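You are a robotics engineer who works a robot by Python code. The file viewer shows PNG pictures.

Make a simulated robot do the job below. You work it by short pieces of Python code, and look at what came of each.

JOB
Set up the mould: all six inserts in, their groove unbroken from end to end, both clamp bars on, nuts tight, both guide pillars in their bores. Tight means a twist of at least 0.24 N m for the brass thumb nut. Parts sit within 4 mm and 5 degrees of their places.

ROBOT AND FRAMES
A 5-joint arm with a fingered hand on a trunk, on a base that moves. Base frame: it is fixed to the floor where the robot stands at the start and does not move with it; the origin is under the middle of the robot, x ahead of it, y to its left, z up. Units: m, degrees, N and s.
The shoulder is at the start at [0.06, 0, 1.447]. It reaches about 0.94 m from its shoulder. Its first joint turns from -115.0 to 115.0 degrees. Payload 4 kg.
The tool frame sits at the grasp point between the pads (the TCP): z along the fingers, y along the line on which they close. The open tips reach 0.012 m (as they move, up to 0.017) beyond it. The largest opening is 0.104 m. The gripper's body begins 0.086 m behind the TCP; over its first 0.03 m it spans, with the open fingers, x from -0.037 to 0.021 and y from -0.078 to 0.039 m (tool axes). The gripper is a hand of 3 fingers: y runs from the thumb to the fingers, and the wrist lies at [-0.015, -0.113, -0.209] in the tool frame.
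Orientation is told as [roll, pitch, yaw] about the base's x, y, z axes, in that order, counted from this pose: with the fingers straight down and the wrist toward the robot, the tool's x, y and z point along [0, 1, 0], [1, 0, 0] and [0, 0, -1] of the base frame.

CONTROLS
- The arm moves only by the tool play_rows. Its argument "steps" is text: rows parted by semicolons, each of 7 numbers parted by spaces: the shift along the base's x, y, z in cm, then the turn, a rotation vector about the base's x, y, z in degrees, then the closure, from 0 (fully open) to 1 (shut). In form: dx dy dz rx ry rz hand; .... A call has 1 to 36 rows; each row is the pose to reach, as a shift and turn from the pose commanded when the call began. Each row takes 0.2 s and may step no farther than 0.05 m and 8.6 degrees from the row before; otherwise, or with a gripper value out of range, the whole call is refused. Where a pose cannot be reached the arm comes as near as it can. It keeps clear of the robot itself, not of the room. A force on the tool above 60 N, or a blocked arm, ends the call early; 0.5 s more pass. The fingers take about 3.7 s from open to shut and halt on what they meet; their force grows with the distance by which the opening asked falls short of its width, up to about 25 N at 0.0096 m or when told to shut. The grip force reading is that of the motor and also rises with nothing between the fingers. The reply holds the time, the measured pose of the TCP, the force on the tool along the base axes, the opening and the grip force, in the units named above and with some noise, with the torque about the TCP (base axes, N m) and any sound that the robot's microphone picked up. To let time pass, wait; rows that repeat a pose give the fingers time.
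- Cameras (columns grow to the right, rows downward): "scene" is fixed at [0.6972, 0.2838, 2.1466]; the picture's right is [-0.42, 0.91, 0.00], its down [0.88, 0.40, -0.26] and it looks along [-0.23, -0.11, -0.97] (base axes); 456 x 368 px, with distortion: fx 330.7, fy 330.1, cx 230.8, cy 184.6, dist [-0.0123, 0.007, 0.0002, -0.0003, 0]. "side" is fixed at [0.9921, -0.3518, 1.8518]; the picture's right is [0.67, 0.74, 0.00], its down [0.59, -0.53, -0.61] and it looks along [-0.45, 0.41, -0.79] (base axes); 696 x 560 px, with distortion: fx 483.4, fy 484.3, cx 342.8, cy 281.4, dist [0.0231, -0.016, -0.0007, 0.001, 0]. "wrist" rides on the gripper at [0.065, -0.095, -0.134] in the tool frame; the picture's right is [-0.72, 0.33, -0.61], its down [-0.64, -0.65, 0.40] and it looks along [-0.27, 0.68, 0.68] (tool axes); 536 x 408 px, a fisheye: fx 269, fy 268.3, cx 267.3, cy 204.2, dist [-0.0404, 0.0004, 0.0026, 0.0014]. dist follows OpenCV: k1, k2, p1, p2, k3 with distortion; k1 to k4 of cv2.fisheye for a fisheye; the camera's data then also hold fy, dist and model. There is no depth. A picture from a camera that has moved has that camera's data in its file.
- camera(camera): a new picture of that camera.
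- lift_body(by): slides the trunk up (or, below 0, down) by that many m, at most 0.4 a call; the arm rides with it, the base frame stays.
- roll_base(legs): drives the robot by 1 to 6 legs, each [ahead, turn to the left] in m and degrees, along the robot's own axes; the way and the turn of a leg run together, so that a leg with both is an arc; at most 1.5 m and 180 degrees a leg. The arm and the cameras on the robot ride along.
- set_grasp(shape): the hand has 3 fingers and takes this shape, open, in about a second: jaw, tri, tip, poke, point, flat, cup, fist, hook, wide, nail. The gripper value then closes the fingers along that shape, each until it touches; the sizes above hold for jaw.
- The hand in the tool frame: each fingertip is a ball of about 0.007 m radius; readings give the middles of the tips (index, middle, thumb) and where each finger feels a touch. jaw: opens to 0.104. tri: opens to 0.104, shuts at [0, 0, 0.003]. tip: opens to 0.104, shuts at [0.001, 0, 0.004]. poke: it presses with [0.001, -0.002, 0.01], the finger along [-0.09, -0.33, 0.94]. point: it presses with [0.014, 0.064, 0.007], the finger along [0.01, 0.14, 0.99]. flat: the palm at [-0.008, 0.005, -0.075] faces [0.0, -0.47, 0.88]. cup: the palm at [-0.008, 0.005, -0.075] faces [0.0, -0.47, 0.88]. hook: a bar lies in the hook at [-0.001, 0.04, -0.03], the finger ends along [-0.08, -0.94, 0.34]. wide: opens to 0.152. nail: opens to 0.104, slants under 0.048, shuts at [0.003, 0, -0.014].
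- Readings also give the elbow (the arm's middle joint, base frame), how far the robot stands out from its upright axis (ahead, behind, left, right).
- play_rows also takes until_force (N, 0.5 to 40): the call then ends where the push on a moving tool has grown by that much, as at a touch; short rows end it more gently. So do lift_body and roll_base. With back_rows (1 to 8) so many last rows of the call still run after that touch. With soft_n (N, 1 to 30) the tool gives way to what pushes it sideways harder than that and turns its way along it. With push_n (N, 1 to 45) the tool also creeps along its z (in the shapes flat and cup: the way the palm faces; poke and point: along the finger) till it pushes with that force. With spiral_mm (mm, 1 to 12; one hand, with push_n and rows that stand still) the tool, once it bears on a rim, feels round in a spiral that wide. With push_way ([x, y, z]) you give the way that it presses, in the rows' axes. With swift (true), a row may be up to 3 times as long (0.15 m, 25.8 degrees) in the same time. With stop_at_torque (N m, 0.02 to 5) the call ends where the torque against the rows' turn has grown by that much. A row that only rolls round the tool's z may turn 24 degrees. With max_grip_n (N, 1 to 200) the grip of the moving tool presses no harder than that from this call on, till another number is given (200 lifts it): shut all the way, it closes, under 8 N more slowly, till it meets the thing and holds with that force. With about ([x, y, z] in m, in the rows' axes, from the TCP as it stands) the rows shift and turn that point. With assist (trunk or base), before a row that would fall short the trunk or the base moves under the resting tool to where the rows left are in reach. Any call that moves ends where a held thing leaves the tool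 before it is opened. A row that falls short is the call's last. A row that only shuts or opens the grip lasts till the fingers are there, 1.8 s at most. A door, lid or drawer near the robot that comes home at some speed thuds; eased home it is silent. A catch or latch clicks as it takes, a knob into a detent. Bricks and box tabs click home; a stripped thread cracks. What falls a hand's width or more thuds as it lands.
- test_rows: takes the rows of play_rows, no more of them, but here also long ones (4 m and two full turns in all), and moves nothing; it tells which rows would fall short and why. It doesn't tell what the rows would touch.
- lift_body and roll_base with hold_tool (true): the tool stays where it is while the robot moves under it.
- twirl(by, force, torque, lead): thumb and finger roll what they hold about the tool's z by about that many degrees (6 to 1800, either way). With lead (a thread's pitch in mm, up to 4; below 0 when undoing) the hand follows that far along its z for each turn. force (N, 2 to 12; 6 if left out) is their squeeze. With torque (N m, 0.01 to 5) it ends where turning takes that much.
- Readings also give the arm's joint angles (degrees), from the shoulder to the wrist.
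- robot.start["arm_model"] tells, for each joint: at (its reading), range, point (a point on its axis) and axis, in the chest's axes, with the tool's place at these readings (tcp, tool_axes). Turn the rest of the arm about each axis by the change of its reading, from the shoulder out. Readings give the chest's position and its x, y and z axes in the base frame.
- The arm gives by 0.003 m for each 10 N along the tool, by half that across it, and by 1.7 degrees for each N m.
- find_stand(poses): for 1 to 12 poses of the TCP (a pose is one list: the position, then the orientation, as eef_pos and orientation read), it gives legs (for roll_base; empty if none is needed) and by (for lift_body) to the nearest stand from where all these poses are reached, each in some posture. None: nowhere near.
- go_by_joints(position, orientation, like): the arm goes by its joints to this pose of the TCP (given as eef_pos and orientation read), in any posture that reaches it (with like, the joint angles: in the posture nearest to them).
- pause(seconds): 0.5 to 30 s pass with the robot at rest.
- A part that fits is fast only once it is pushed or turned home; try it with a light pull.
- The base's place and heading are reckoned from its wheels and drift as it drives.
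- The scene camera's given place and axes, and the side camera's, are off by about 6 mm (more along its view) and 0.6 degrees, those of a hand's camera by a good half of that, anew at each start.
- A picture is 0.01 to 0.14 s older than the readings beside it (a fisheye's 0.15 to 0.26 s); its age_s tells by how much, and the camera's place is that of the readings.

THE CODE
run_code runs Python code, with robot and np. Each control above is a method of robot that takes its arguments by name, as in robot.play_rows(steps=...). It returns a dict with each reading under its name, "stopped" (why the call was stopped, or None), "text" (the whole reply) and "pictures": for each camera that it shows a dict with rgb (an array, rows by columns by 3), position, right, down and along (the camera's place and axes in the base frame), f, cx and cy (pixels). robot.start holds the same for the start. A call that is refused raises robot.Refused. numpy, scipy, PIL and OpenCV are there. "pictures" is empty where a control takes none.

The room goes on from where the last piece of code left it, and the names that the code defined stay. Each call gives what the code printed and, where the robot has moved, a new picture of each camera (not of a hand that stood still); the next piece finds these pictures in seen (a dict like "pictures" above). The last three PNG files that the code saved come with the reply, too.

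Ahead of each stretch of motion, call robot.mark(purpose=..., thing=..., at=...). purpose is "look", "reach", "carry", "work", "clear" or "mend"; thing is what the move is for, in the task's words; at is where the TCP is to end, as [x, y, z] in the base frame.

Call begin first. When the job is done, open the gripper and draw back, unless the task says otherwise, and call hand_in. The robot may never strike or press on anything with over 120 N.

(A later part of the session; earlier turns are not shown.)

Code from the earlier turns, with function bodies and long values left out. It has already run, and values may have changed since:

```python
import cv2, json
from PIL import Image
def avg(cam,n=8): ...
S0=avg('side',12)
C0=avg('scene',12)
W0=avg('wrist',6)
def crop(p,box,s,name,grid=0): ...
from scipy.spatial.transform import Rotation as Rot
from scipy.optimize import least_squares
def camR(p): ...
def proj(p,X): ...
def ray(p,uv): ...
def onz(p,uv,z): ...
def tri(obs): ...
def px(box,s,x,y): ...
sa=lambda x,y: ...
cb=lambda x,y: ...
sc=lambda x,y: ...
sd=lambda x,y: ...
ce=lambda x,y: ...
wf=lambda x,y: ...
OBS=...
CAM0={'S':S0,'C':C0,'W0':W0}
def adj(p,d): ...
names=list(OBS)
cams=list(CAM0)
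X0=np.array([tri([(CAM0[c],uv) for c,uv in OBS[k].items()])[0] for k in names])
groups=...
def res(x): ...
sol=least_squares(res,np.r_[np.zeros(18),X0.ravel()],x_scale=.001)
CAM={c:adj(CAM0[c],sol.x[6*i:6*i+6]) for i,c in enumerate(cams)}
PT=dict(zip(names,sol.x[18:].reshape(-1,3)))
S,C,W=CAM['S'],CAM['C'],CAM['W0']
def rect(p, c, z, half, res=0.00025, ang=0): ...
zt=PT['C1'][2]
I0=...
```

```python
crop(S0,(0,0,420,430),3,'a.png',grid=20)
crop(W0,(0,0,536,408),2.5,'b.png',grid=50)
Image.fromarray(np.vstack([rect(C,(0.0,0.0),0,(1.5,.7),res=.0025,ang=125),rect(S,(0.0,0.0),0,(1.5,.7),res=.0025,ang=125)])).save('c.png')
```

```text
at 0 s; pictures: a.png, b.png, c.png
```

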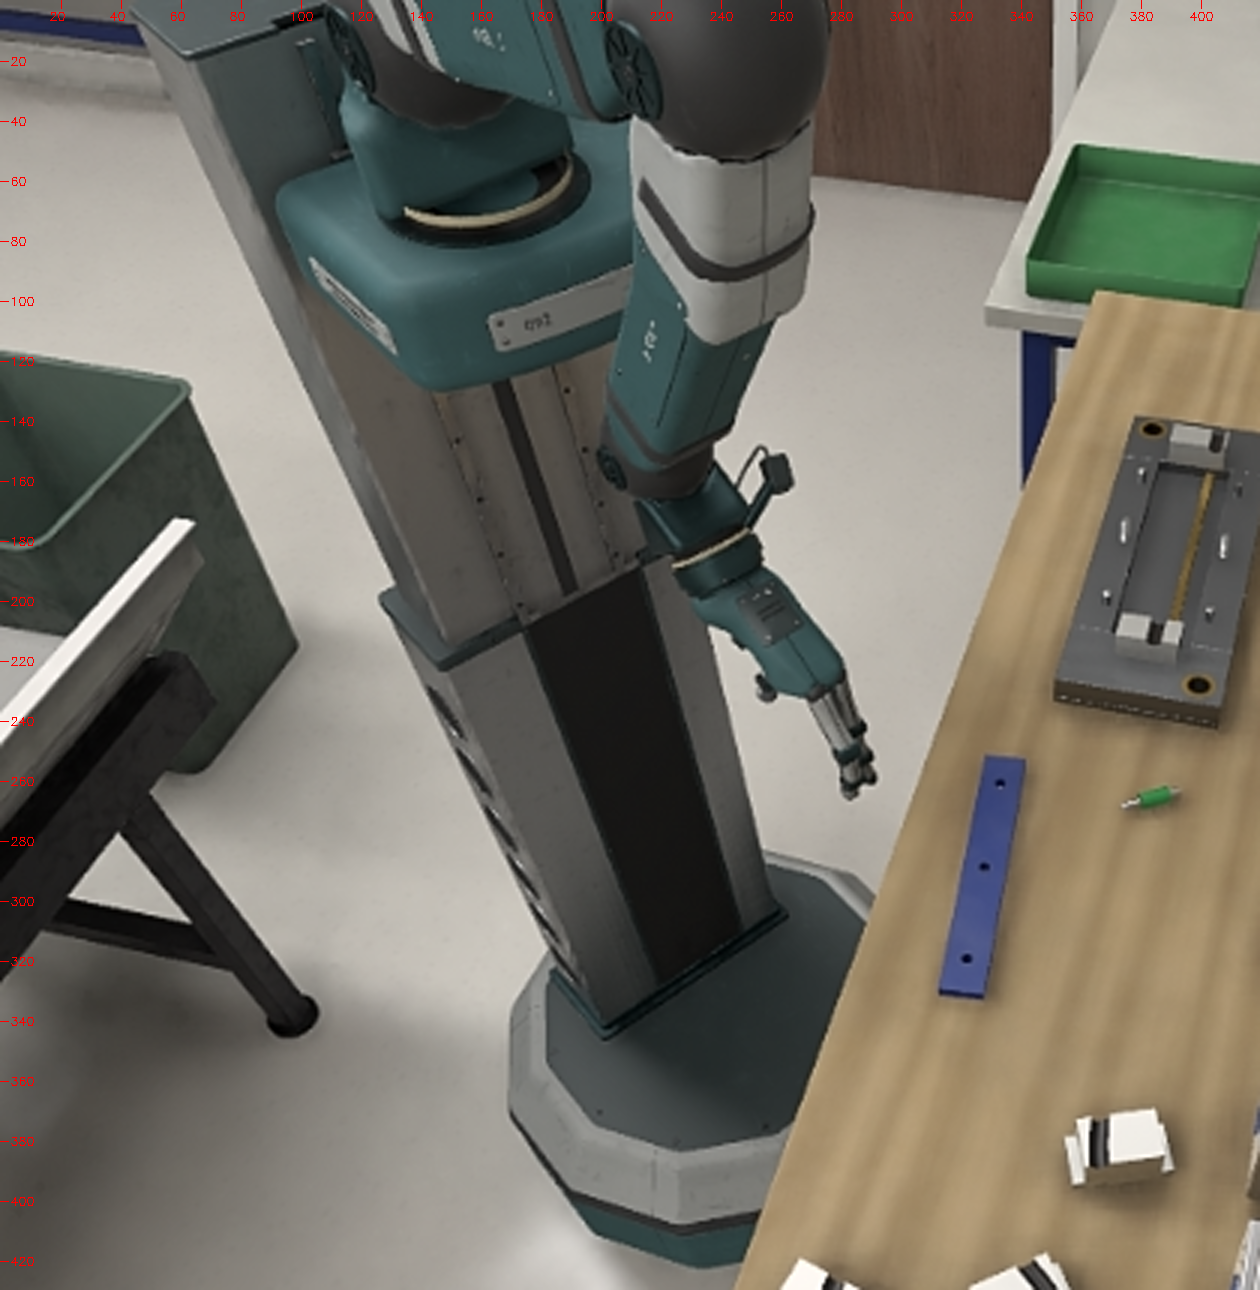

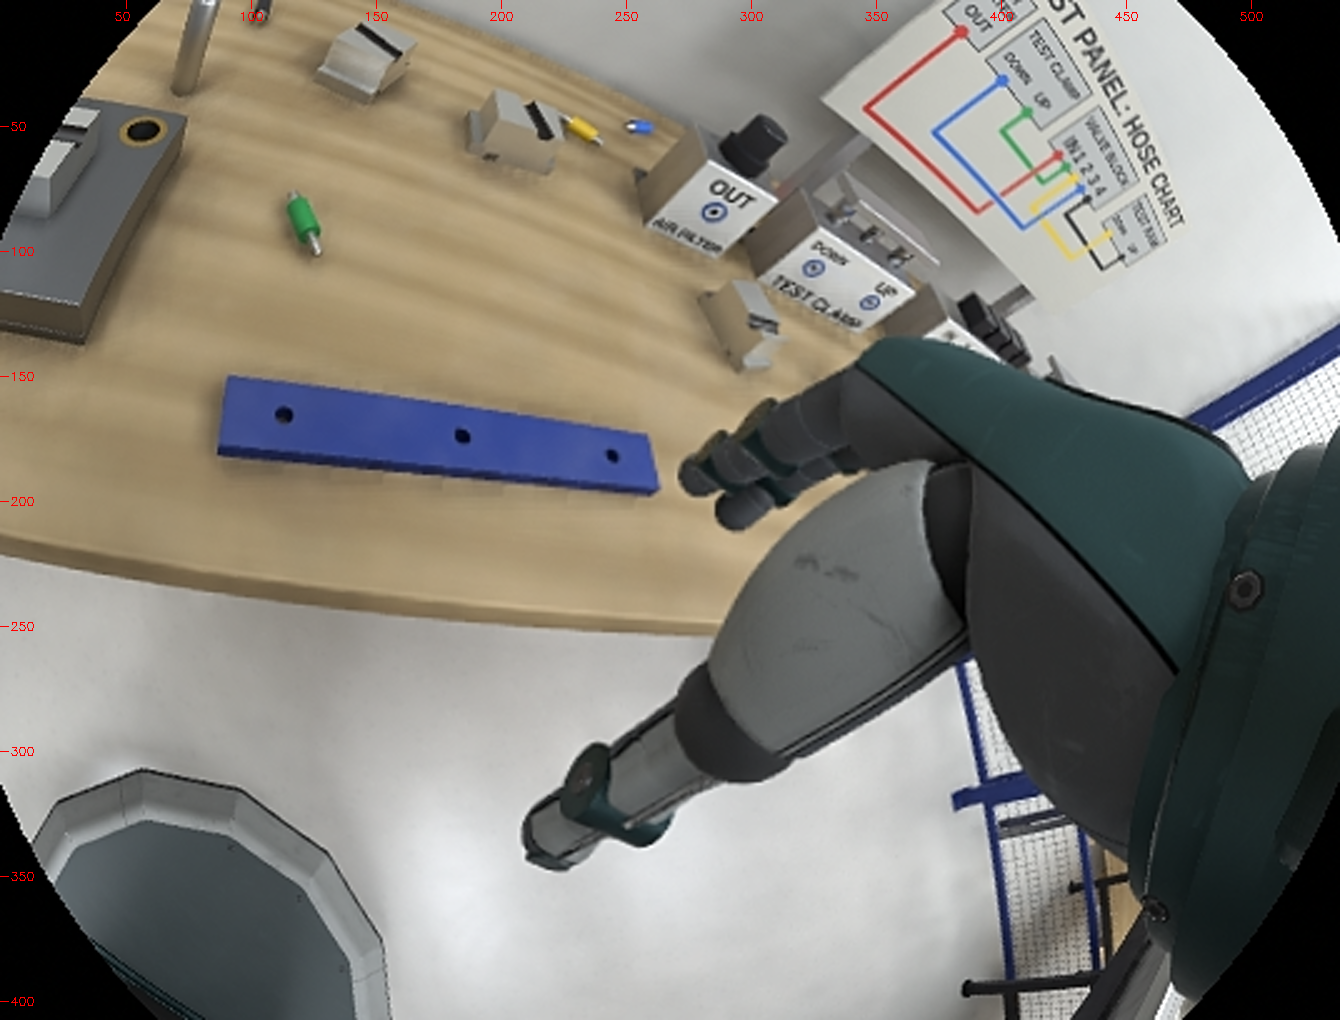

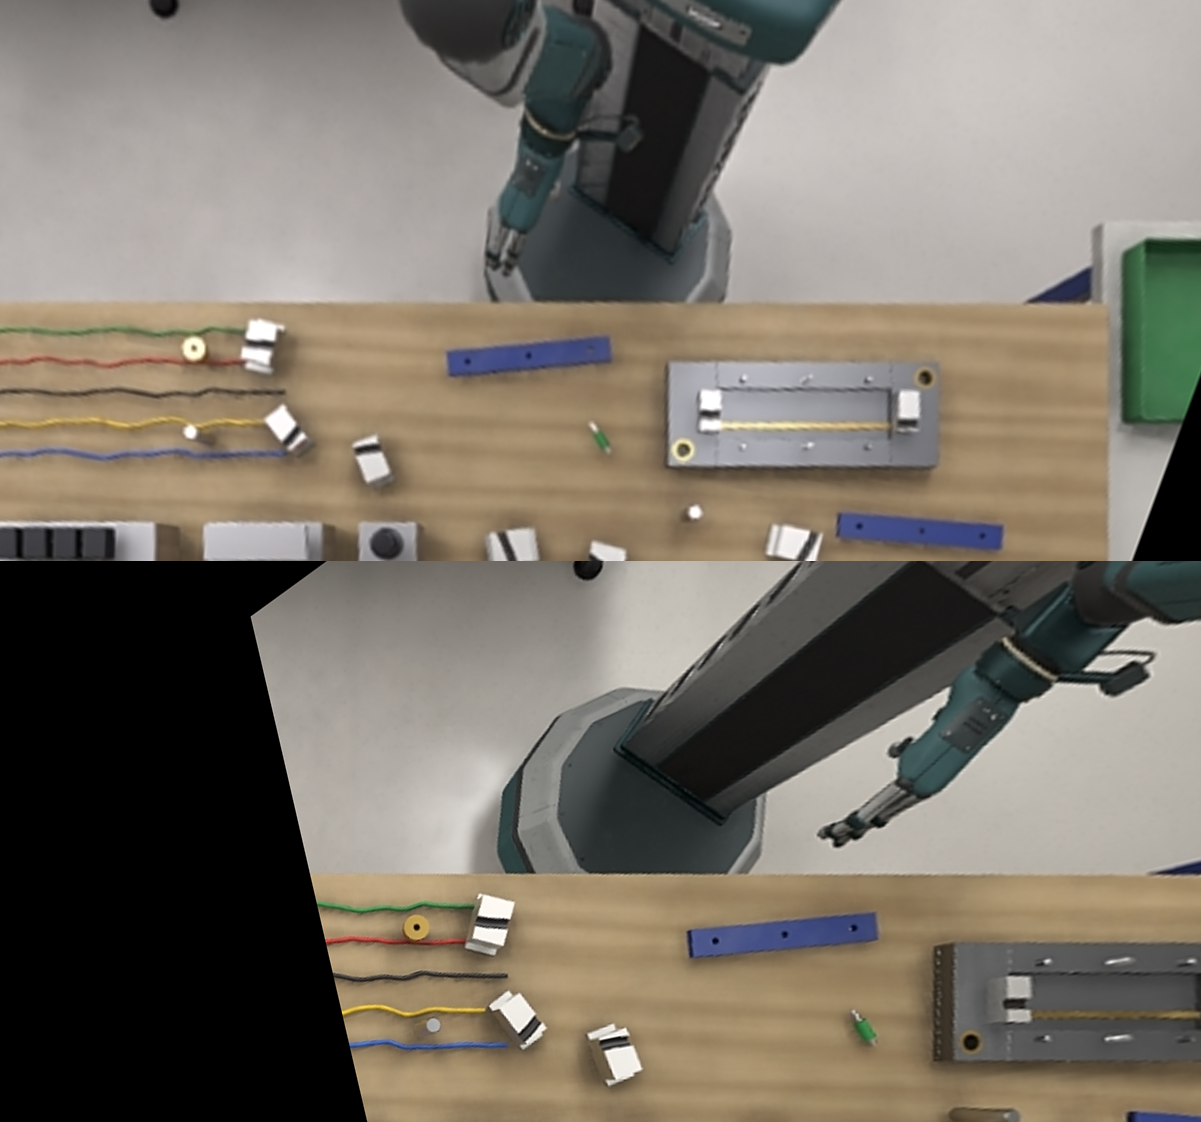

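```python
A0=np.radians(35.0)
UV=np.array([[np.cos(A0),np.sin(A0),0],[-np.sin(A0),np.cos(A0),0],[0,0,1]])
uv=lambda X:np.array(X,float)@UV.T
xy=lambda U:np.array(U,float)@UV
s3=lambda x,y:px((0,0),3,x,y); w25=lambda x,y:px((0,0),2.5,x,y)
print('rear foot',uv(tri([(S,s3(293,1017)),(C,(70,93))])[0]))
print('white corner',*[uv(a) if i==0 else a for i,a in enumerate(tri([(S,s3(985,308)),(C,(404,108))]))])
for z in (.8,.85,.9,1.0): print(z,'rear edge',uv(onz(S,[s3(195,522),s3(0,745)],z)),uv(onz(C,[(0,37),(190,3)],z)))
for z in (.75,.8): print('leg',uv(onz(S,[s3(1022,333),s3(1052,337)],z)))
print('fence foot',uv(onz(W,[w25(955,800),w25(965,988)],0)))
for z in (1.15,1.2,1.25,1.3): print(z,'platform',onz(S,[s3(435,390),s3(420,285)],z),onz(C,[(285,78)],z))
print('edge',uv(onz(S,[s3(735,1288),s3(1093,293)],.888)))
AM=robot.start['arm_model']; JI=[0,1,3,5,6]
Q0=np.array(AM['at'])[JI]; JP=np.array(AM['point'])[JI]; JA=np.array(AM['axis'])[JI]; JA/=np.linalg.norm(JA,axis=1)[:,None]; JR=np.array(AM['range'])[JI]
T0=np.array(AM['tcp']); R0=Rot.from_matrix(np.array(AM['tool_axes']).T).as_matrix()
RB=np.array([[0,1,0],[1,0,0],[0,0,-1.]]).T
def ori2R(o): return Rot.from_euler('xyz',o,degrees=True).as_matrix()@RB
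def R2ori(R): return Rot.from_matrix(R@RB.T).as_euler('xyz',degrees=True)
def fkc(q,pts=False):
    R=np.eye(3); t=np.zeros(3); P=[]
    for i in range(5):
        P.append(R@JP[i]+t)
        Ri=Rot.from_rotvec(JA[i]*np.radians(q[i]-Q0[i])).as_matrix(); t=R@(JP[i]-Ri@JP[i])+t; R=R@Ri
    if pts: return np.array(P+[R@T0+t])
    return R@T0+t,R@R0
print(fkc(Q0),R2ori(R0), 'roll axis in tool',R0.T@JA[4],'wrist in tool',R0.T@(JP[3]-T0))
print({k:v for k,v in robot.camera(camera='wrist').items() if k!='pictures'})
```

```text
rear foot [ 0.136  -0.565   1.2109]
white corner [0.1928 0.7076 0.8231] [array([-0.47, -0.24]), array([0.04, 0.44])]
0.8 rear edge [[-0.5558  0.1518  0.8   ]
 [-0.556  -0.1789  0.8   ]] [[-0.5299 -1.0619  0.8   ]
 [-0.5577 -0.1366  0.8   ]]
0.85 rear edge [[-0.5002  0.104   0.85  ]
 [-0.5004 -0.211   0.85  ]] [[-0.4828 -1.0287  0.85  ]
 [-0.5096 -0.1378  0.85  ]]
0.9 rear edge [[-0.4446  0.0562  0.9   ]
 [-0.4448 -0.243   0.9   ]] [[-0.4357 -0.9955  0.9   ]
 [-0.4615 -0.1389  0.9   ]]
1.0 rear edge [[-0.3334 -0.0394  1.    ]
 [-0.3336 -0.3072  1.    ]] [[-0.3415 -0.9291  1.    ]
 [-0.3653 -0.1413  1.    ]]
leg [[0.2257 0.7734 0.75  ]
 [0.2656 0.7734 0.75  ]]
leg [[0.2433 0.6996 0.8   ]
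 [0.2814 0.6996 0.8   ]]
fence foot [[ 0.0194 -2.1913  0.    ]
 [-0.678  -2.0736  0.    ]]
1.15 platform [[-0.0589 -0.0387  1.15  ]
 [-0.2009  0.0234  1.15  ]] [[0.0458 0.1871 1.15  ]]
1.2 platform [[ 0.016  -0.0607  1.2   ]
 [-0.1159 -0.003   1.2   ]] [[0.0787 0.1921 1.2   ]]
1.25 platform [[ 0.0909 -0.0827  1.25  ]
 [-0.0309 -0.0294  1.25  ]] [[0.1115 0.197  1.25  ]]
1.3 platform [[ 0.1658 -0.1046  1.3   ]
 [ 0.0541 -0.0558  1.3   ]] [[0.1444 0.2019 1.3   ]]
edge [[ 0.3375 -0.5511  0.888 ]
 [ 0.3371  0.6655  0.888 ]]
(array([ 0.3344,  0.0187, -0.427 ]), array([[-0.0041,  1.    , -0.    ],
       [ 1.    ,  0.0041,  0.0062],
       [ 0.0062,  0.    , -1.    ]])) [ 0.3552 -0.0007  0.2349] roll axis in tool [-0.      0.6018  0.7986] wrist in tool [-0.015  -0.1135 -0.2092]
{'stopped': None, 'text': 'taken', 'taken': ''}
at 0 s; pictures: none, as the robot has not moved
```

```python
from scipy import ndimage as ndi
def Rz(a): return Rot.from_euler('z',a,degrees=True).as_matrix()
def seg(a,b,n):
    a=np.array(a,float); b=np.array(b,float); t=(np.arange(n)+1)/(n+1); return a+np.outer(t,b-a),np.tile((b-a)/np.linalg.norm(b-a),(n,1))
def circ(c,r,n):
    t=np.arange(n)*2*np.pi/n; return np.c_[c[0]+r*np.cos(t),c[1]+r*np.sin(t),np.full(n,c[2])],np.c_[-np.sin(t),np.cos(t),np.zeros(n)]
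def loop(P,ns): return [seg(P[i],P[(i+1)%len(P)],ns[i%len(ns)]) for i in range(len(P))]
def rc(x0,x1,y0,y1,z): return [(x0,y0,z),(x1,y0,z),(x1,y1,z),(x0,y1,z)]
def cat(E): return np.vstack([e[0] for e in E]),np.vstack([e[1] for e in E])
LEV={'F':(1,0),'C':(0,-2),'E':(-2,-3),'A':(-3,-1),'B':(-1,2),'D':(2,3)}
# local frames: x across the pocket (toward key), y along it
def m_ins(k,G):
    a,f,w,H,h,g=G['ia'],G['if'],G['w'+k]/2,G['iH'],G['ih'],G['g']; E=[]
    o=[l*G['lev'] for l in LEV[k]]; gg=g*np.hypot(1,(o[1]-o[0])/(2*w))
    for s in(-1,1):
        E+=[seg((s*a,-w,H),(s*a,w,H),14),seg((s*f,-w,h),(s*f,w,h),10),seg((s*a,-w,h),(s*a,w,h),8),seg((o[0]+s*gg,-w,H),(o[1]+s*gg,w,H),14)]
        for t,oo in zip((-1,1),o):
            E+=[seg((s*a,t*w,H),(oo+s*gg,t*w,H),int(7-s*1.6*LEV[k][(t+1)//2])),seg((s*a,t*w,h),(s*a,t*w,H),8),seg((s*a,t*w,h),(s*f,t*w,h),3),seg((s*f,t*w,.003),(s*f,t*w,h),2)]
    return cat(E)+([((-a,-w,0),(a,w,H)),((-f,-w,0),(f,w,h))],)
def m_mould(k,G):
    W_,L,pw,pl,e0,e1,a,eh,g=G['mW'],G['mL'],G['pw'],G['pl'],G['e0'],G['e1'],G['ea'],G['eh'],G['g']; E=loop(rc(-W_,W_,-L,L,0),(20,50))+loop(rc(-pw,pw,-pl,pl,0),(14,45))
    for s in(-1,1):
        E+=[circ((-s*G['bx'],s*G['by'],0),G['br'],20),circ((-s*G['bx'],s*G['by'],0),G['bR'],20)]
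        E+=[seg((G['kx']+s*G['kw'],-pl,G['kz']),(G['kx']+s*G['kw'],pl,G['kz']),20)]
    B=[((-W_,-L,-.027),(-pw,L,0)),((pw,-L,-.027),(W_,L,0)),((-pw,-L,-.027),(pw,-pl,0)),((-pw,pl,-.027),(pw,L,0))]
    for s,l in((-1,1),(1,3)):
        o=l*G['lev']; y0,y1=sorted((s*e0,s*e1))
        E+=loop(rc(-a,o-g,y0,y1,eh),(9,9))+loop(rc(o+g,a,y0,y1,eh),(5 if l==1 else 1,9))
        E+=[seg((x,y,0),(x,y,eh),6) for x in(-a,a) for y in(y0,y1)]
        B.append(((-a,y0,0),(a,y1,eh)))
    return cat(E)+(B,)
def m_bar(k,G):
    w,l,t=G['barw'],G['barl'],G['bart']; E=loop(rc(-w,w,-l,l,t),(8,40))+loop(rc(-w,w,-l,l,0),(8,40))+[circ((G['barx'+k[-1]],y*G['bary'],t),G['barr'],12) for y in(-1,0,1)]
    return cat(E)+([((-w,-l,0),(w,l,t))],)
def model(k,G): return (m_mould if k=='M' else m_bar if k.startswith('bar') else m_ins)(k,G)
def pose(k,G): return np.array([G[k+'.x'],G[k+'.y'],G.get(k+'.z',G['zt'])]),Rot.from_euler('xyz',[G.get(k+'.rx',0),G.get(k+'.ry',0),G[k+'.a']],degrees=True).as_matrix()
def setpose(k,G,t,R):
    G[k+'.x'],G[k+'.y'],G[k+'.z']=t; G[k+'.rx'],G[k+'.ry'],G[k+'.a']=Rot.from_matrix(R).as_euler('xyz',degrees=True)
def wpts(k,G):
    P,T,B=model(k,G); t,R=pose(k,G); return P@R.T+t,T@R.T
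def visible(P,c,G,objs):
    vis=np.ones(len(P),bool)
    for k in objs:
        t,R=pose(k,G); p=(P-t)@R; d=(c-t)@R-p; d[np.abs(d)<1e-9]=1e-9
        for lo,hi in model(k,G)[2]:
            t1=(np.array(lo)+2e-4-p)/d; t2=(np.array(hi)-2e-4-p)/d
            tn=np.minimum(t1,t2).max(1); tf=np.maximum(t1,t2).min(1); vis&=~((tf>np.maximum(tn,0))&(tn<1))
    return vis
G=dict(zt=.8885,ia=.027,ih=.012,iH=.036,g=.005,lev=.0054,wA=.043,wB=.049,wC=.047,wD=.035,wE=.033,wF=.040,
 mW=.0745,mL=.193,pw=.037,pl=.125,e0=.125,e1=.153,ea=.027,eh=.024,bx=.052,by=.173,br=.009,bR=.0145,kx=.018,kw=.004,kz=-.008,
 barw=.018,barl=.118,bart=.008,barx1=0,barx2=0,bary=.09,barr=.004); G['if']=.036
for k,a in zip('ABCDEF',(294,200,132,236,253,21)): G[k+'.x'],G[k+'.y'],G[k+'.a']=I0[k][0],I0[k][1],a
G.update({'M.x':.2884,'M.y':.4703,'M.z':.915,'M.a':35.0,'bar1.x':.4424,'bar1.y':.0959,'bar1.a':40.5,'bar2.x':.3235,'bar2.y':.7104,'bar2.a':30.4})
ALL=['M','bar1','bar2']+list('ABCDEF')
# views: name -> dict(p=picture, kind, tool pose, stand)
V={'S':dict(p=S0,kind='S'),'C':dict(p=C0,kind='C'),'W0':dict(p=W0,kind='W',stand='st0')}
for i,c in enumerate('SC'):
    for j,n in enumerate(('x','y','z','rx','ry','rz')): G['cam'+c+n]=sol.x[6*i+j]*(1 if j<3 else 180/np.pi)
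for n in ('x','y','z','rx','ry','rz'): G['camW'+n]=0.
PIV=np.array([.29,.47,0])
def drift(st,G): # reading frame -> world
    R=Rz(G.get(st+'a',0)); return R,PIV-R@PIV+np.array([G.get(st+'x',0),G.get(st+'y',0),G.get(st+'z',0)])
def getcam(n,G):
    v=V[n]; p=v['p']; k=v['kind']; d=np.array([G['cam'+k+s] for s in('x','y','z','rx','ry','rz')]); d[3:]=np.radians(d[3:])
    if k!='W': return adj(p,d)
    Rc=camR(p); pos=p['position']+Rc@d[:3]; Rc=Rc@Rot.from_rotvec(d[3:]).as_matrix(); R,t=drift(v['stand'],G)
    e=np.array([G.get(n+'_'+s,0) for s in('x','y','z','rx','ry','rz')],float)
    q=dict(p); q['position']=R@pos+t+e[:3]; q['right'],q['down'],q['along']=(Rot.from_rotvec(np.radians(e[3:])).as_matrix()@R@Rc).T; return q
def grad_img(v):
    if 'im' not in v: v['im']=v['p'].get('rgbf',v['p']['rgb']).astype(np.float32)
    return v['im']
def match(n,k,G,win,thr=5):
    cam=getcam(n,G); P,T=wpts(k,G); u=proj(cam,P); t=proj(cam,P+1e-4*T)-u; t/=np.linalg.norm(t,axis=1)[:,None]+1e-12; N=np.c_[-t[:,1],t[:,0]]
    im=grad_img(V[n]); h,w=im.shape[:2]
    ok=visible(P,cam['position'],G,V[n].get('objs',ALL))&(u[:,0]>4)&(u[:,0]<w-5)&(u[:,1]>4)&(u[:,1]<h-5)
    if 'mask' in V[n]: ok&=~V[n]['mask'][np.clip(u[:,1],0,h-1).astype(int),np.clip(u[:,0],0,w-1).astype(int)]
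    idx=np.where(ok)[0]
    if len(idx)==0: return idx,np.zeros((0,2)),np.zeros((0,2)),np.zeros(0)
    s=np.arange(-win-1,win+1.01,.125); pr=0
    for off in(-.7,0,.7):
        pts=(u[idx,None]+s[None,:,None]*N[idx,None]+off*t[idx,None]).astype(np.float32); pr=pr+cv2.remap(im,pts[...,0],pts[...,1],cv2.INTER_CUBIC)/3
    g=np.linalg.norm(ndi.gaussian_filter1d(pr,3,axis=1,order=1,mode='nearest'),axis=2)*8/1.73
    pk=(g>=np.roll(g,1,1))&(g>np.roll(g,-1,1))&(np.abs(s)<=win)&(g>thr)
    sc=np.where(pk,np.sqrt(g)*np.exp(-.5*(s/(win*.7))**2),0); j=sc.argmax(1); good=sc.max(1)>0
    gm=g[np.arange(len(j)),j]
    return idx[good],(u[idx]+s[j,None]*N[idx])[good],N[idx][good],np.clip(gm[good]/20,.3,1)
def isang(f): return f.endswith(('.a','rx','ry','rz')) or (f.startswith('st') and f.endswith('a'))
def fit(G,pairs,free,prior={},wins=(3,2,1.5),extra=None,verbose=True):
    G=dict(G); sc=np.array([.5 if isang(f) else .001 for f in free])
    for f in free: G.setdefault(f,G['zt'] if f.endswith('.z') else 0.)
    pri={f:(p if isinstance(p,tuple) else (G[f],p)) for f,p in prior.items()}
    for win in wins:
        M=[(n,k)+match(n,k,G,win) for n,k in pairs]; M=[m for m in M if len(m[2])]
        x0=np.array([G[f] for f in free])
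        def rs(x,raw=False):
            H=dict(G); H.update(zip(free,x0+x*sc)); cs={n:getcam(n,H) for n in {m[0] for m in M}}; ps={k:wpts(k,H)[0] for k in {m[1] for m in M}}
            r=np.concatenate([((proj(cs[n],ps[k][i])-u)*N).sum(1) for n,k,i,u,N,w in M])
            if raw: return r
            w=np.concatenate([m[5] for m in M]); r=r/.35; r=np.sign(r)*np.sqrt(np.log1p(r*r))*w*.6
            return np.r_[r,[(H[f]-m)/s for f,(m,s) in pri.items()],(extra(H) if extra else []),x*1e-3]
        so=least_squares(rs,np.zeros(len(free)),max_nfev=25); r=rs(so.x,True); G.update(zip(free,x0+so.x*sc))
    sd=np.sqrt(np.diag(np.linalg.inv(so.jac.T@so.jac)))*sc
    if verbose:
        print('n',len(r),'med',np.median(np.abs(r)).round(3),'|',', '.join('%s=%.2f(%.2f)'%(f,G[f]*(1 if isang(f) else 1e3),s*(1 if isang(f) else 1e3)) for f,s in zip(free,sd)))
    return G
def overlay(n,G,ks,box=None,s=4,name='a.png',m=15):
    cam=getcam(n,G); im=V[n]['p']['rgb']; h,w=im.shape[:2]; U=[]
    for k in ks:
        P,T=wpts(k,G); U.append(proj(cam,P[visible(P,cam['position'],G,V[n].get('objs',ALL))]))
    if box is None: box=(0,0,w,h)
    if isinstance(box,str):
        u=U[ks.index(box)]; box=(max(0,int(u[:,0].min()-m)),max(0,int(u[:,1].min()-m)),min(w,int(u[:,0].max()+m)),min(h,int(u[:,1].max()+m))); s=min(10,1100/max(box[2]-box[0],box[3]-box[1]))
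    o=cv2.resize(im[box[1]:box[3],box[0]:box[2]],None,fx=s,fy=s,interpolation=cv2.INTER_CUBIC)
    for i,u in enumerate(U):
        for x,y in u: cv2.circle(o,(int(round((x-box[0]+.5)*s-.5)),int(round((y-box[1]+.5)*s-.5))),1,[(255,0,0),(0,255,0),(0,255,255),(255,0,255)][i%4],-1)
    Image.fromarray(o).save(name); return box,s
mk=np.zeros((408,536),np.uint8); cv2.fillPoly(mk,[np.array([(265,185),(300,152),(350,128),(536,150),(536,408),(440,408),(385,262),(310,320),(225,355),(203,335),(262,280),(285,240),(290,215)])],1)
yy,xx=np.mgrid[:408,:536]; VIG=ndi.binary_dilation(ndi.binary_opening(W0['rgb'].max(2)<8,iterations=3)&(np.hypot(xx-267,yy-204)>260),iterations=5)
V['W0']['mask']=(mk>0)|VIG
import time; t0=time.time()
pairs=[(n,k) for n in('S','C','W0') for k in ALL]
camf=['cam'+c+n for c in 'SCW' for n in('x','y','z','rx','ry','rz')]
campri={f:(0,(.45 if isang(f) else .005)*(.55 if 'W' in f else 1)) for f in camf}
G=fit(G,[('W0',k) for k in ALL],camf[12:],{f:campri[f] for f in camf[12:]},wins=(4,3))
posef=[k+s for k in ALL for s in('.x','.y','.a')]+['M.z','zt']
dimf='ia if ih iH g lev wA wB wC wD wE wF mW mL pw pl e0 e1 ea eh bx by br bR kx kw kz barw barl bart barx1 barx2 bary barr'.split()
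G=fit(G,pairs,camf+posef+dimf,{**campri,**{f:.003 for f in dimf}},wins=(2,1.5,1))
print(time.time()-t0)
overlay('S',G,ALL,(330,120,510,345),5,'a.png'); overlay('W0',G,ALL,(0,0,340,210),4,'b.png'); overlay('S',G,ALL,(240,355,400,470),7,'c.png')
```

```text
n 700 med 0.439 | camWx=0.94(0.55), camWy=0.73(0.34), camWz=0.67(0.41), camWrx=-0.05(0.06), camWry=0.13(0.07), camWrz=0.23(0.05)
n 4092 med 0.126 | camSx=-1.11(3.24), camSy=3.85(3.09), camSz=-1.10(2.82), camSrx=-0.09(0.07), camSry=-0.26(0.09), camSrz=0.02(0.18), camCx=1.16(3.49), camCy=0.70(3.18), camCz=0.40(3.32), camCrx=0.01(0.12), camCry=-0.25(0.15), camCrz=0.07(0.18), camWx=1.12(2.47), camWy=0.80(2.46), camWz=0.21(2.28), camWrx=-0.14(0.13), camWry=0.02(0.11), camWrz=0.06(0.13), M.x=287.40(2.77), M.y=468.97(2.84), M.a=35.06(0.18), bar1.x=442.69(2.37), bar1.y=96.02(2.28), bar1.a=40.46(0.19), bar2.x=321.78(3.17), bar2.y=710.04(3.45), bar2.a=30.61(0.21), A.x=445.60(2.87), A.y=569.71(3.04), A.a=293.09(0.46), B.x=636.01(2.62), B.y=362.52(2.64), B.a=199.59(0.36), C.x=685.71(2.56), C.y=236.37(2.48), C.a=132.52(0.36), D.x=698.71(2.51), D.y=0.82(2.38), D.a=236.58(0.42), E.x=732.77(2.61), E.y=-124.79(2.47), E.a=253.44(0.43), F.x=654.00(2.62), F.y=-225.96(2.52), F.a=20.57(0.41), M.z=915.25(2.99), zt=885.36(3.08), ia=28.00(0.13), if=35.97(0.17), ih=12.25(0.51), iH=38.19(0.51), g=6.42(0.09), lev=6.11(0.06), wA=43.75(0.42), wB=50.10(0.37), wC=47.35(0.37), wD=36.10(0.39), wE=32.37(0.37), wF=40.30(0.35), mW=74.38(0.30), mL=194.21(0.74), pw=37.21(0.27), pl=124.63(0.85), e0=124.97(0.58), e1=153.50(0.61), ea=27.97(0.21), eh=25.88(0.30), bx=52.10(0.30), by=173.33(0.67), br=9.64(0.21), bR=9.67(0.20), kx=15.45(0.49), kw=3.42(0.29), kz=-7.00(2.78), barw=18.12(0.10), barl=119.69(0.46), bart=9.30(0.34), barx1=-0.24(0.21), barx2=-0.30(0.41),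 bary=0.09(0.00), barr=3.91(0.13)
15.860188484191895
at 0 s; pictures: a.png, b.png, c.png
```

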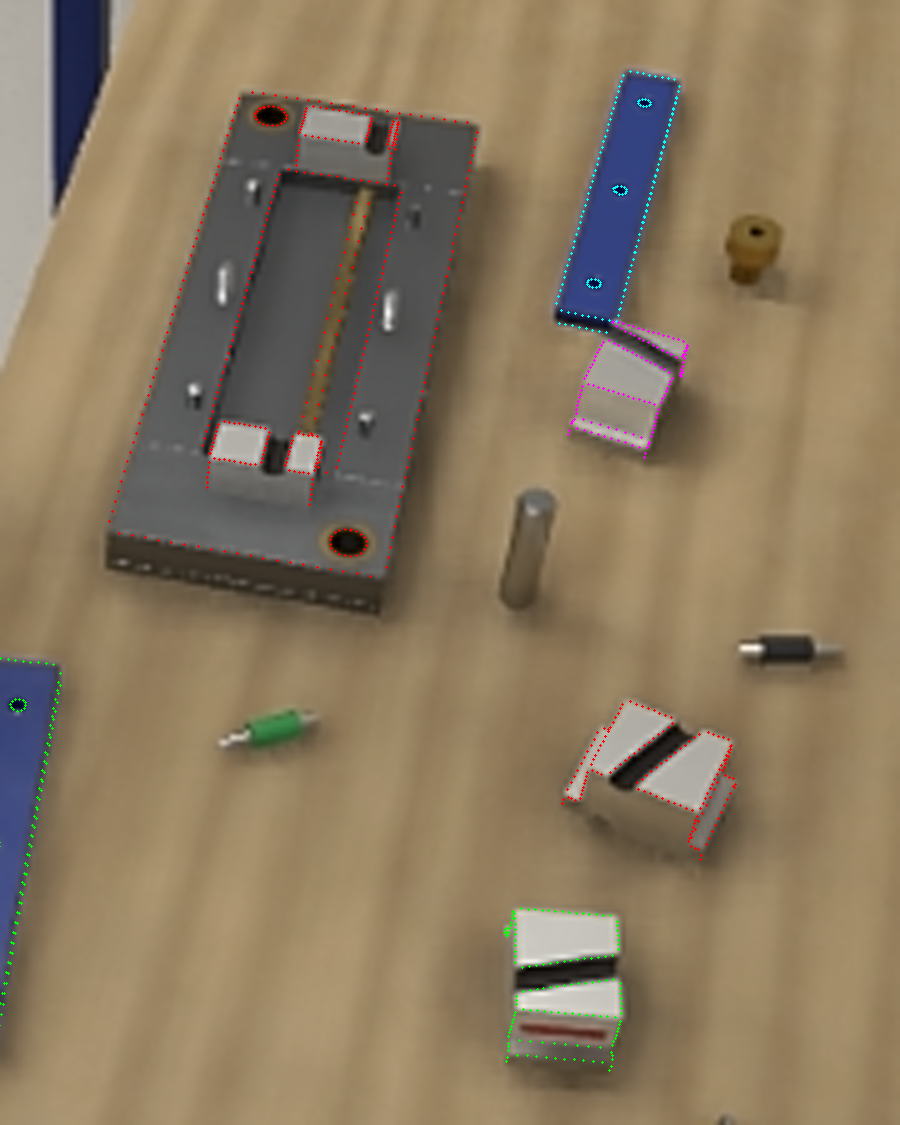

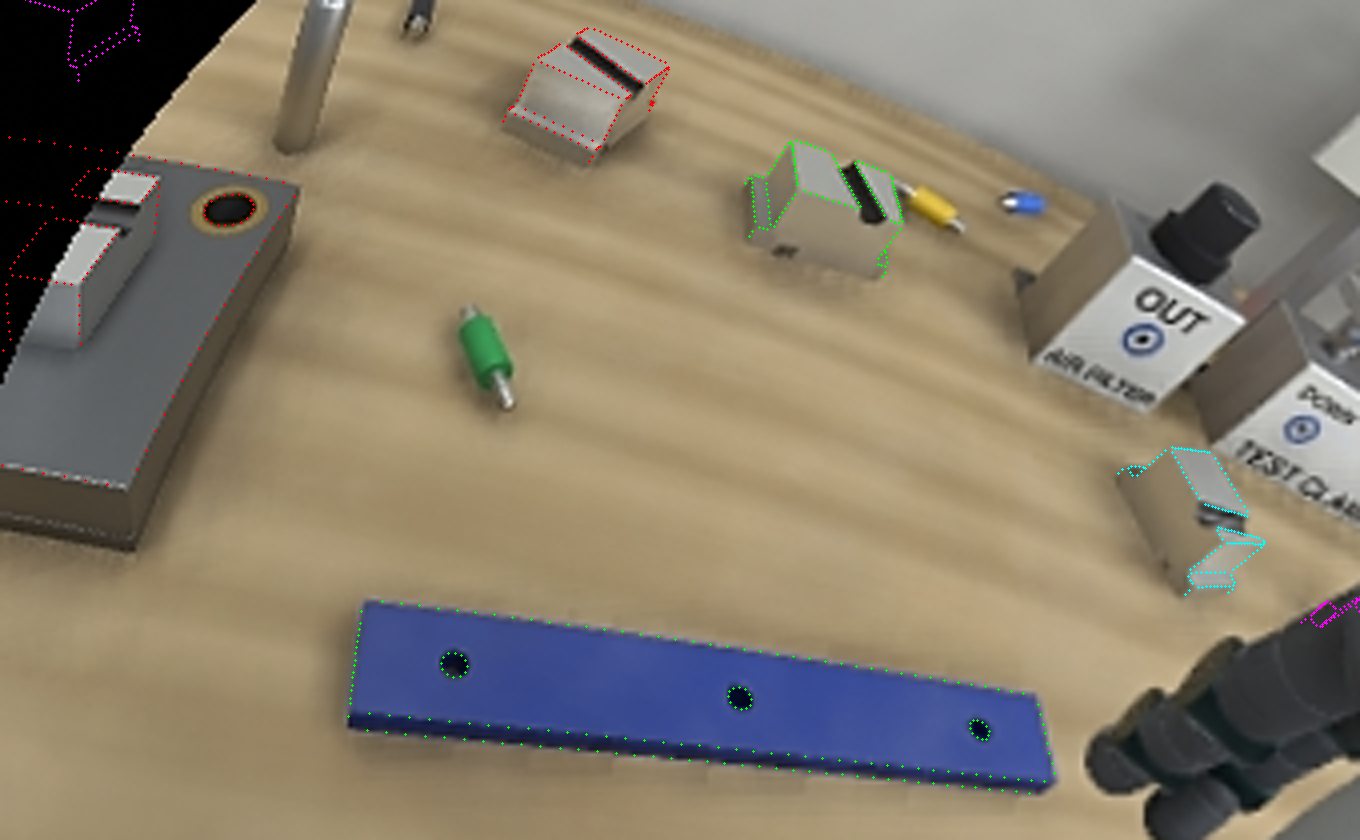

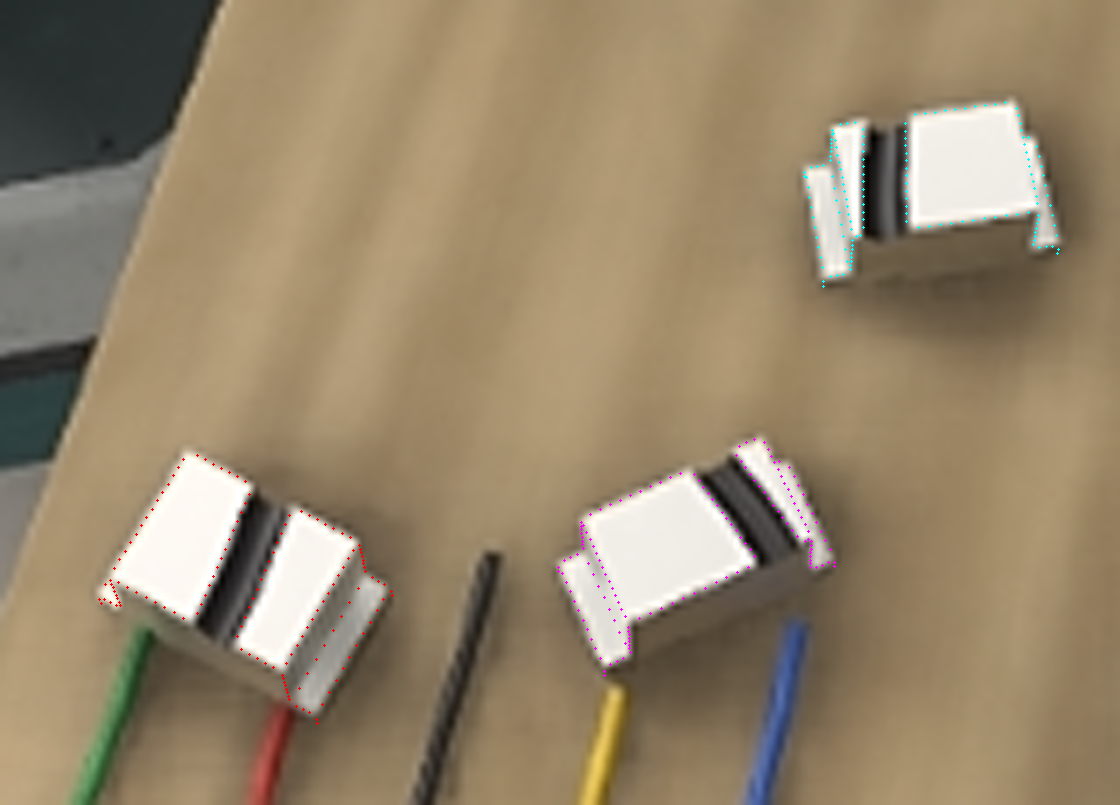

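```python
def isang(f): return f!='bary' and (f.endswith(('.a','rx','ry','rz')) or (f.startswith('st') and f.endswith('a')))
G['bR']=.0145
AX=np.array([np.sin(np.radians(37)),0,-np.cos(np.radians(37))]); WT=np.array([-.015,-.1135,-.2092])
def Rof(az,pitch,roll): return Rz(az)@Rot.from_euler('y',pitch-143,degrees=True).as_matrix()@Rot.from_rotvec(AX*np.radians(roll)).as_matrix()@RB
def Rat(P,pitch,roll,sh,off=np.zeros(3)):
    # orientation when tool point off is at P
    lat=(Rof(0,pitch,roll)@(off-WT))[1]; d=np.array(P[:2])-sh[:2]
    az=np.degrees(np.arctan2(d[1],d[0])-np.arcsin(lat/np.hypot(*d))); return Rof(az,pitch,roll),az
def wrap(a): return (a+180)%360-180
def grasp_cfg(P,yaw,sh,off=np.zeros(3),flip=False):
    def f(x):
        R,_=Rat(P,x[0],x[1],sh,off); y=R[:,1]; return [y[2]*57.3,wrap(np.degrees(np.arctan2(y[1],y[0]))-yaw)]
    x=least_squares(f,[217,180] if flip else [143,0]).x; R,az=Rat(P,*x,sh,off); return np.array(P)-R@off,x[0],wrap(x[1]),R
def place_cfg(Pobj,yaw,oh,sh,flip=False,wy=0.0):
    # oh=(t,R) object in tool frame; upright at Pobj, yaw weighted by wy
    def f(x):
        R,_=Rat(Pobj,x[0],x[1],sh,oh[0]); Ro=R@oh[1]; return np.r_[Ro[:2,2]*57.3,wy*wrap(np.degrees(np.arctan2(Ro[1,0],Ro[0,0]))-yaw)]
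    x=least_squares(f,[217,180] if flip else [143,0]).x; R,az=Rat(Pobj,*x,sh,oh[0]); Ro=R@oh[1]
    return np.array(Pobj)-R@oh[0],x[0],wrap(x[1]),Rot.from_matrix(Ro).as_euler('xyz',degrees=True)
def shof(b): return xy([b[0]+.06*np.cos(np.radians(b[2])),b[1]+.06*np.sin(np.radians(b[2])),0])
ORDER='FCEABD'; SL={}; y=-sum(G['w'+k] for k in ORDER)/2
for k in ORDER: SL[k]=y+G['w'+k]/2; y+=G['w'+k]
def inM(p,G): t,R=pose('M',G); return t+R@np.array(p,float)
GO=np.array([-.0025,0,.009])
def sim(P,e,b,Q,b2,flat=False,flip=False):
    sh=shof(b); az=np.degrees(np.arctan2(*(P-sh)[1::-1])); yaw=e+(90 if flat else 0); yaw=az+(yaw-az+90)%180-90
    T,p,r,R=grasp_cfg(P+[0,0,.027],yaw,sh,GO); oh=(R.T@(P-T),R.T@Rz(e)); T2,p2,r2,eu=place_cfg(Q,0,oh,shof(b2),flip)
    def info(T,p,r,b):
        R,az=Rat(T,p,r,shof(b)); w=T+R@WT; return 'q1 %.0f pitch %.0f roll %.1f wr %.3f d %.3f'%(wrap(b[2]+35-az),p,r,np.hypot(*(w-shof(b))[:2]),np.linalg.norm(w-shof(b)-[0,0,1.447]))
    print('  pick',info(T,p,r,b),'| place',info(T2,p2,r2,b2),'yaw %.1f'%eu[2]); return eu[2]
P_=lambda k:pose(k,G)[0]; slot=lambda k:inM([0,SL[k],-.012],G)
b0=(0,0,-35); R1=(.05,-.45,-70); L1=(.05,.165,-90); R2=(.05,-.76,-55); L2=(.05,.345,-90)
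spC=xy([.56,-.2,G['zt']]); spA=xy([.41,-.37,G['zt']])
print('C');e=sim(P_('C'),G['C.a'],b0,spC,R1,flat=True); sim(spC,e,L1,slot('C'),L1,flip=True)
print('F');sim(P_('F'),G['F.a'],R1,slot('F'),L1)
print('A');e=sim(P_('A'),G['A.a'],L1,spA,R2,flat=True); sim(spA,e,L2,slot('A'),L2)
print('E');sim(P_('E'),G['E.a'],R2,slot('E'),L2,flip=True)
print('B');sim(P_('B'),G['B.a'],(.05,.055,-90),slot('B'),(.05,.29,-90),flip=True)
print('D');sim(P_('D'),G['D.a'],(.05,-.66,-75),slot('D'),(.05,.33,-90),flip=True)
LAST=robot.start
def rowstr(poses,hands,P0,R0):
    return '; '.join('%.3f %.3f %.3f %.3f %.3f %.3f %.3f'%(*((P-P0)*100),*Rot.from_matrix(R@R0.T).as_rotvec(degrees=True),h) for (P,R),h in zip(poses,hands))
sh0=np.array([.06,0,0])
for az,r,z,p,ro in [(60,.34,.92,143,0),(60,.34,1.02,143,0),(85,.36,1.0,143,0),(90,.46,1.05,143,0),(100,.46,.94,217,170),(100,.46,1.03,217,170),(105,.55,.92,143,0),(28,.73,.92,143,0)]:
    P=sh0+[r*np.cos(np.radians(az)),r*np.sin(np.radians(az)),z]; R,_=Rat(P,p,ro,sh0)
    Pm=sh0+[.5*np.cos(np.radians(az/2)),.5*np.sin(np.radians(az/2)),1.02]; 
    pts=[(Pm*(1-t)+P*t,Rat(Pm*(1-t)+P*t,143+(p-143)*t,ro*t,sh0)[0]) for t in np.linspace(0,1,24)]
    print(az,r,z,p,robot.test_rows(steps=rowstr(pts,[0]*24,np.array(LAST['eef_pos']),ori2R(LAST['orientation'])))['text'][:400])
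```

```text
C
  pick q1 -21 pitch 140 roll -26.9 wr 0.544 d 0.633 | place q1 -103 pitch 140 roll -26.9 wr 0.453 d 0.556 yaw 179.0
  pick q1 -58 pitch 143 roll 4.6 wr 0.479 d 0.575 | place q1 -99 pitch 217 roll -175.4 wr 0.572 d 0.646 yaw 40.0
F
  pick q1 -58 pitch 143 roll 3.5 wr 0.225 d 0.389 | place q1 -89 pitch 143 roll 3.5 wr 0.340 d 0.453 yaw 31.5
A
  pick q1 -97 pitch 141 roll 23.8 wr 0.520 d 0.615 | place q1 -106 pitch 141 roll 23.8 wr 0.417 d 0.530 yaw -23.3
  pick q1 -28 pitch 143 roll -4.5 wr 0.634 d 0.709 | place q1 -83 pitch 143 roll -4.5 wr 0.344 d 0.455 yaw 31.3
E
  pick q1 -87 pitch 143 roll -8.0 wr 0.415 d 0.522 | place q1 -80 pitch 217 roll 172.0 wr 0.576 d 0.649 yaw 31.4
B
  pick q1 -83 pitch 143 roll 10.6 wr 0.564 d 0.648 | place q1 -99 pitch 217 roll -169.4 wr 0.575 d 0.649 yaw 35.7
D
  pick q1 -105 pitch 143 roll 10.8 wr 0.481 d 0.577 | place q1 -100 pitch 217 roll -169.2 wr 0.575 d 0.649 yaw 36.0
60 0.34 0.92 143 would fall short: row 1 (row 1: the arm can't take that pose from this posture; short by 0.248 m and 24.0 degrees; another posture of the arm reaches the last pose; with assist the robot looks for a place from which the rows are in reach)
fingertips at the last pose, as now bent (base frame): [[0.257, 0.347, 0.917], [0.272, 0.339, 0.916], [0.199, 0.245, 0.918]]
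60 0.34 1.02 143 would fall short: row 1, 23, 24 (row 1: the arm can't take that pose from this posture; short by 0.248 m and 24.0 degrees; the last pose is in reach with the trunk moved by -0.75 m; with assist the robot looks for a place from which the rows are in reach)
fingertips at the last pose, as now bent (base frame): [[0.257, 0.347, 1.017], [0.272, 0.339, 1.016], [0.199, 0.245, 1.018]]
85 0.36 1.0 143 would fall short: row 1 (row 1: joint 3 at its end (1 is at the shoulder); short by 0.311 m and 38.0 degrees; another posture of the arm reaches the last pose; with assist the robot looks for a place from which the rows are in reach)
fingertips at the last pose, as now bent (base frame): [[0.094, 0.417, 0.997], [0.111, 0.416, 0.996], [0.085, 0.3, 0.998]]
90 0.46 1.05 143 would fall short: row 1 (row 1: joint 3 at its end (1 is at the shoulder); short by 0.322 m and 40.0 degrees; another posture of the arm reaches the last pose; with assist the robot looks for a place from which the rows are in reach)
fingertips at the last pose, as now bent (base frame): [[0.057, 0.519, 1.047], [0.074, 0.519, 1.046], [0.059, 0.401, 1.048]]
100 0.46 0.94 217 would fall short: row 1 (row 1: joint 3 at its end (1 is at the shoulder); short by 0.347 m and 45.0 degrees; another posture of the arm reaches the last pose; with assist the robot looks for a place from which the rows are in reach)
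fingertips at the last pose, as now bent (base frame): [[0.005, 0.401, 0.936], [-0.01, 0.394, 0.936], [-0.039, 0.509, 0.938]]
100 0.46 1.03 217 would fall short: row 1 (row 1: joint 3 at its end (1 is at the shoulder); short by 0.347 m and 45.0 degrees; another posture of the arm reaches the last pose; with assist the robot looks for a place from which the rows are in reach)
fingertips at the last pose, as now bent (base frame): [[0.005, 0.401, 1.026], [-0.01, 0.394, 1.026], [-0.039, 0.509, 1.028]]
105 0.55 0.92 143 would fall short: row 1 (row 1: joint 3 at its end (1 is at the shoulder); short by 0.358 m and 47.0 degrees; another posture of the arm reaches the last pose; with assist the robot looks for a place from which the rows are in reach)
fingertips at the last pose, as now bent (base frame): [[-0.101, 0.587, 0.917], [-0.085, 0.592, 0.916], [-0.068, 0.474, 0.918]]
28 0.73 0.92 143 every row is in reach
fingertips at the last pose, as now bent (base frame): [[0.754, 0.375, 0.917], [0.763, 0.36, 0.916], [0.653, 0.316, 0.918]]
at 0 s; pictures: scene, wrist, side
```

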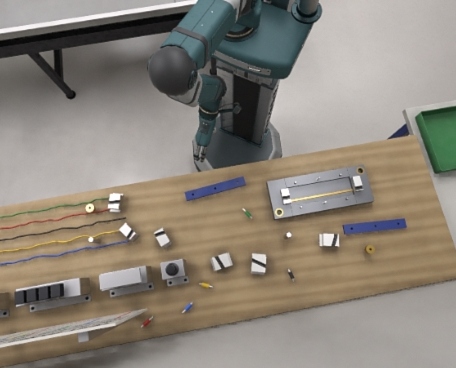

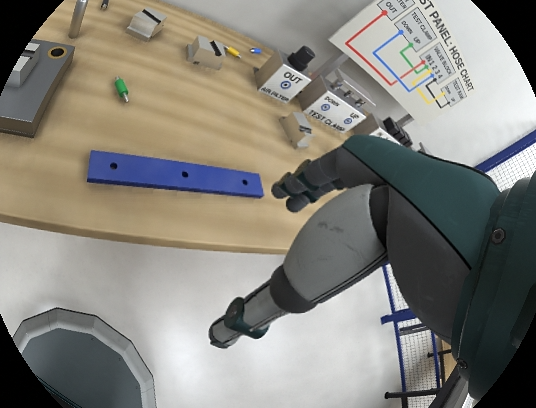

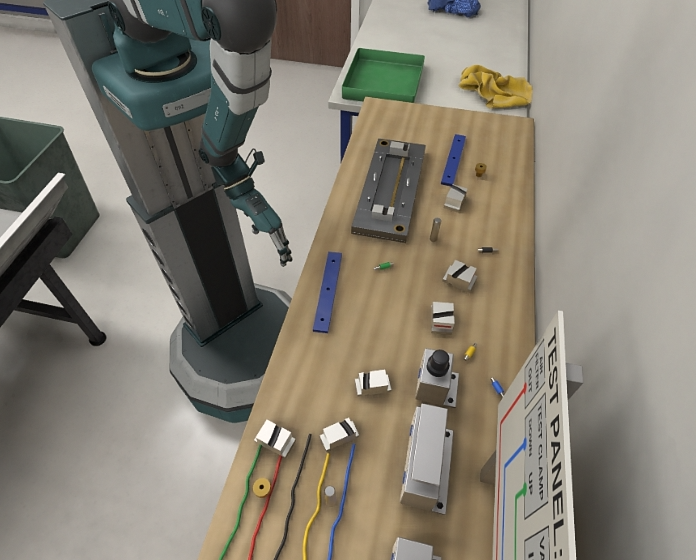

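```python
class St: pass
st=St(); st.name='st0'; st.hand=0.; st.n=0
def sync(r):
    global LAST; LAST=r; q=np.array(r['joint angles']); st.pitch=q[1]+q[3]+q[5]; st.roll=q[6]; st.P=np.array(r['eef_pos'],float)
    b=r['robot x, y, heading']; st.base=np.array(b,float); ax=np.array(r['chest axes'])[0]
    c=(np.array(r['chest position'])[:2]+st.base[:2])/2; st.sh=np.r_[c+.06*ax[:2],r['chest position'][2]]
    Rm=ori2R(r['orientation'])
    x=least_squares(lambda x:np.r_[Rot.from_matrix(Rat(st.P,*x,st.sh)[0]@Rm.T).as_rotvec(degrees=True),x-[st.pitch,st.roll]],[st.pitch,st.roll]).x
    st.pitch,st.roll=x; st.R=Rat(st.P,*x,st.sh)[0]
sync(robot.start)
def show(r):
    print('t %.1f'%r['time'],'pos',r['eef_pos'],'ori',r['orientation'],'F',r['force'],'T',r['ft_torque'],'w',r['gripper_width'],'g',r['grasp_force'],'stop:',r['stopped'])
    known=('time','eef_pos','orientation','force','ft_torque','gripper_width','grasp_force','shape','fingertips','joint angles','elbow','trunk travel','robot x','stands out','chest ')
    for l in r['text'].split('\n'):
        if not l.startswith(tuple(k+':' for k in known[:11])+known[11:]): print('   >',l)
def plan(wps,smooth=True):
    # wps: (P,pitch,roll,hand,speed); None keeps
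    C_=[np.r_[st.P,st.pitch,st.roll,st.hand]]; T=[0]
    for P,p,r,h,v in wps:
        c=C_[-1].copy()
        if P is not None: c[:3]=P
        for i,x in((3,p),(4,r),(5,h)):
            if x is not None: c[i]=x
        d=c-C_[-1]; a0=Rat(C_[-1][:3],*C_[-1][3:5],st.sh)[1]; a1=Rat(c[:3],*c[3:5],st.sh)[1]
        T.append(T[-1]+max(np.linalg.norm(d[:3])/v,np.hypot(d[3],abs(d[4])+abs(wrap(a1-a0)))/39,1e-3)); C_.append(c)
    C_=np.array(C_); w=.4 if smooth else 0.; n=max(1,int(np.ceil((T[-1]+w)/.2-1e-6))); ts=(np.arange(n)+1)/n*(T[-1]+w)
    return np.array([[np.interp(t-np.linspace(0,w,9),T,C_[:,j]).mean() for j in range(6)] for t in ts])
def run(cs,test=True,**kw):
    global LAST
    for i in range(0,len(cs),36):
        c=cs[i:i+36]; poses=[(x[:3],Rat(x[:3],x[3],x[4],st.sh)[0]) for x in c]; s=rowstr(poses,c[:,5],st.P,st.R)
        if test:
            t=robot.test_rows(steps=s)['text']
            if not t.startswith('every'): raise RuntimeError(t)
        r=robot.play_rows(steps=s,**kw); LAST=r; st.hand=c[-1,5]; show(r)
        if r['stopped'] or any(k in kw for k in('soft_n','push_n')): sync(r); return r
        st.P,st.R=poses[-1]; st.pitch,st.roll=c[-1,3:5]
        print('   err mm',((np.array(r['eef_pos'])-st.P)*1e3).round(1),'deg',Rot.from_matrix(ori2R(r['orientation'])@st.R.T).as_rotvec(degrees=True).round(2))
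    return r
def move(*wps,smooth=True,**kw): return run(plan(wps,smooth),**kw)
def hold(h,n=1,**kw): return run(np.tile(np.r_[st.P,st.pitch,st.roll,h],(n,1)),test=False,**kw)
def w2r(P): R,t=drift(st.name,G); return R.T@(np.array(P)-t)
def r2w(P): R,t=drift(st.name,G); return R@np.array(P)+t
def da(): return G.get(st.name+'a',0)
Z=np.array([0,0,1.]); op=lambda w:1-w/.104
def mark(p,t,at): robot.mark(purpose=p,thing=t,at=[round(float(x),4) for x in at])
def gcfg(k,flat=False,h=.027,dy=0):
    t,R=pose(k,G); P=w2r(t+R@[0,dy,h]); az=np.degrees(np.arctan2(*(P-st.sh)[1::-1])); yaw=G[k+'.a']-da()+(90 if flat else 0); yaw=az+(yaw-az+90)%180-90
    return grasp_cfg(P,yaw,st.sh,GO)[:3]
T,p,r=gcfg('C',True,.025); print(T,p,r)
mark('reach','insert',T)
r=move((T+[-.1,-.04,.1],p,r,op(.072),.2),(T+.05*Z,None,None,None,.15))
print(r['text'])
```

```text
[0.6823 0.2401 0.9182] 139.78880487850125 -26.95567577496746
t 3.3 pos [0.6824, 0.2405, 0.969] ori [-16.8, -0.1, 42.4] F [0.0, 0.1, -0.3] T [0.01, 0.0, 0.04] w 0.0718 g 0.0 stop: None
   > joints allow a turn about the tool's z of: [0.0, 0.0]
   err mm [0.1 0.4 0.8] deg [ 0.23  0.07 -0.12]
time: 3.3
eef_pos: [0.6824, 0.2405, 0.969]
orientation: [-16.8, -0.1, 42.4]
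force: [0.0, 0.1, -0.3]
ft_torque: [0.01, 0.0, 0.04]
gripper_width: 0.0718
grasp_force: 0.0
shape: jaw
fingertips: [[0.0062, 0.0428, 0.0045], [-0.0115, 0.0429, 0.0037], [0.0002, -0.0436, 0.0032]]
joint angles: [-21.3, 80.6, 0.0, 70.5, 0.0, -11.3, -26.7]
elbow: [0.3776, 0.1254, 1.4645]
joints allow a turn about the tool's z of: [0.0, 0.0]
trunk travel left (down, up): [-0.96, 0.03]
robot x, y, heading: [0.0001, 0.0011, 0.1]
stands out: [0.742, 0.286, 0.326, 0.326]
chest position: [-0.0002, -0.0004, 1.4466]
chest axes: [[1.0, 0.0, -0.0001], [0.0, 1.0, -0.0002], [0.0001, 0.0002, 1.0]]
at 3 s; pictures: scene, wrist, side
```

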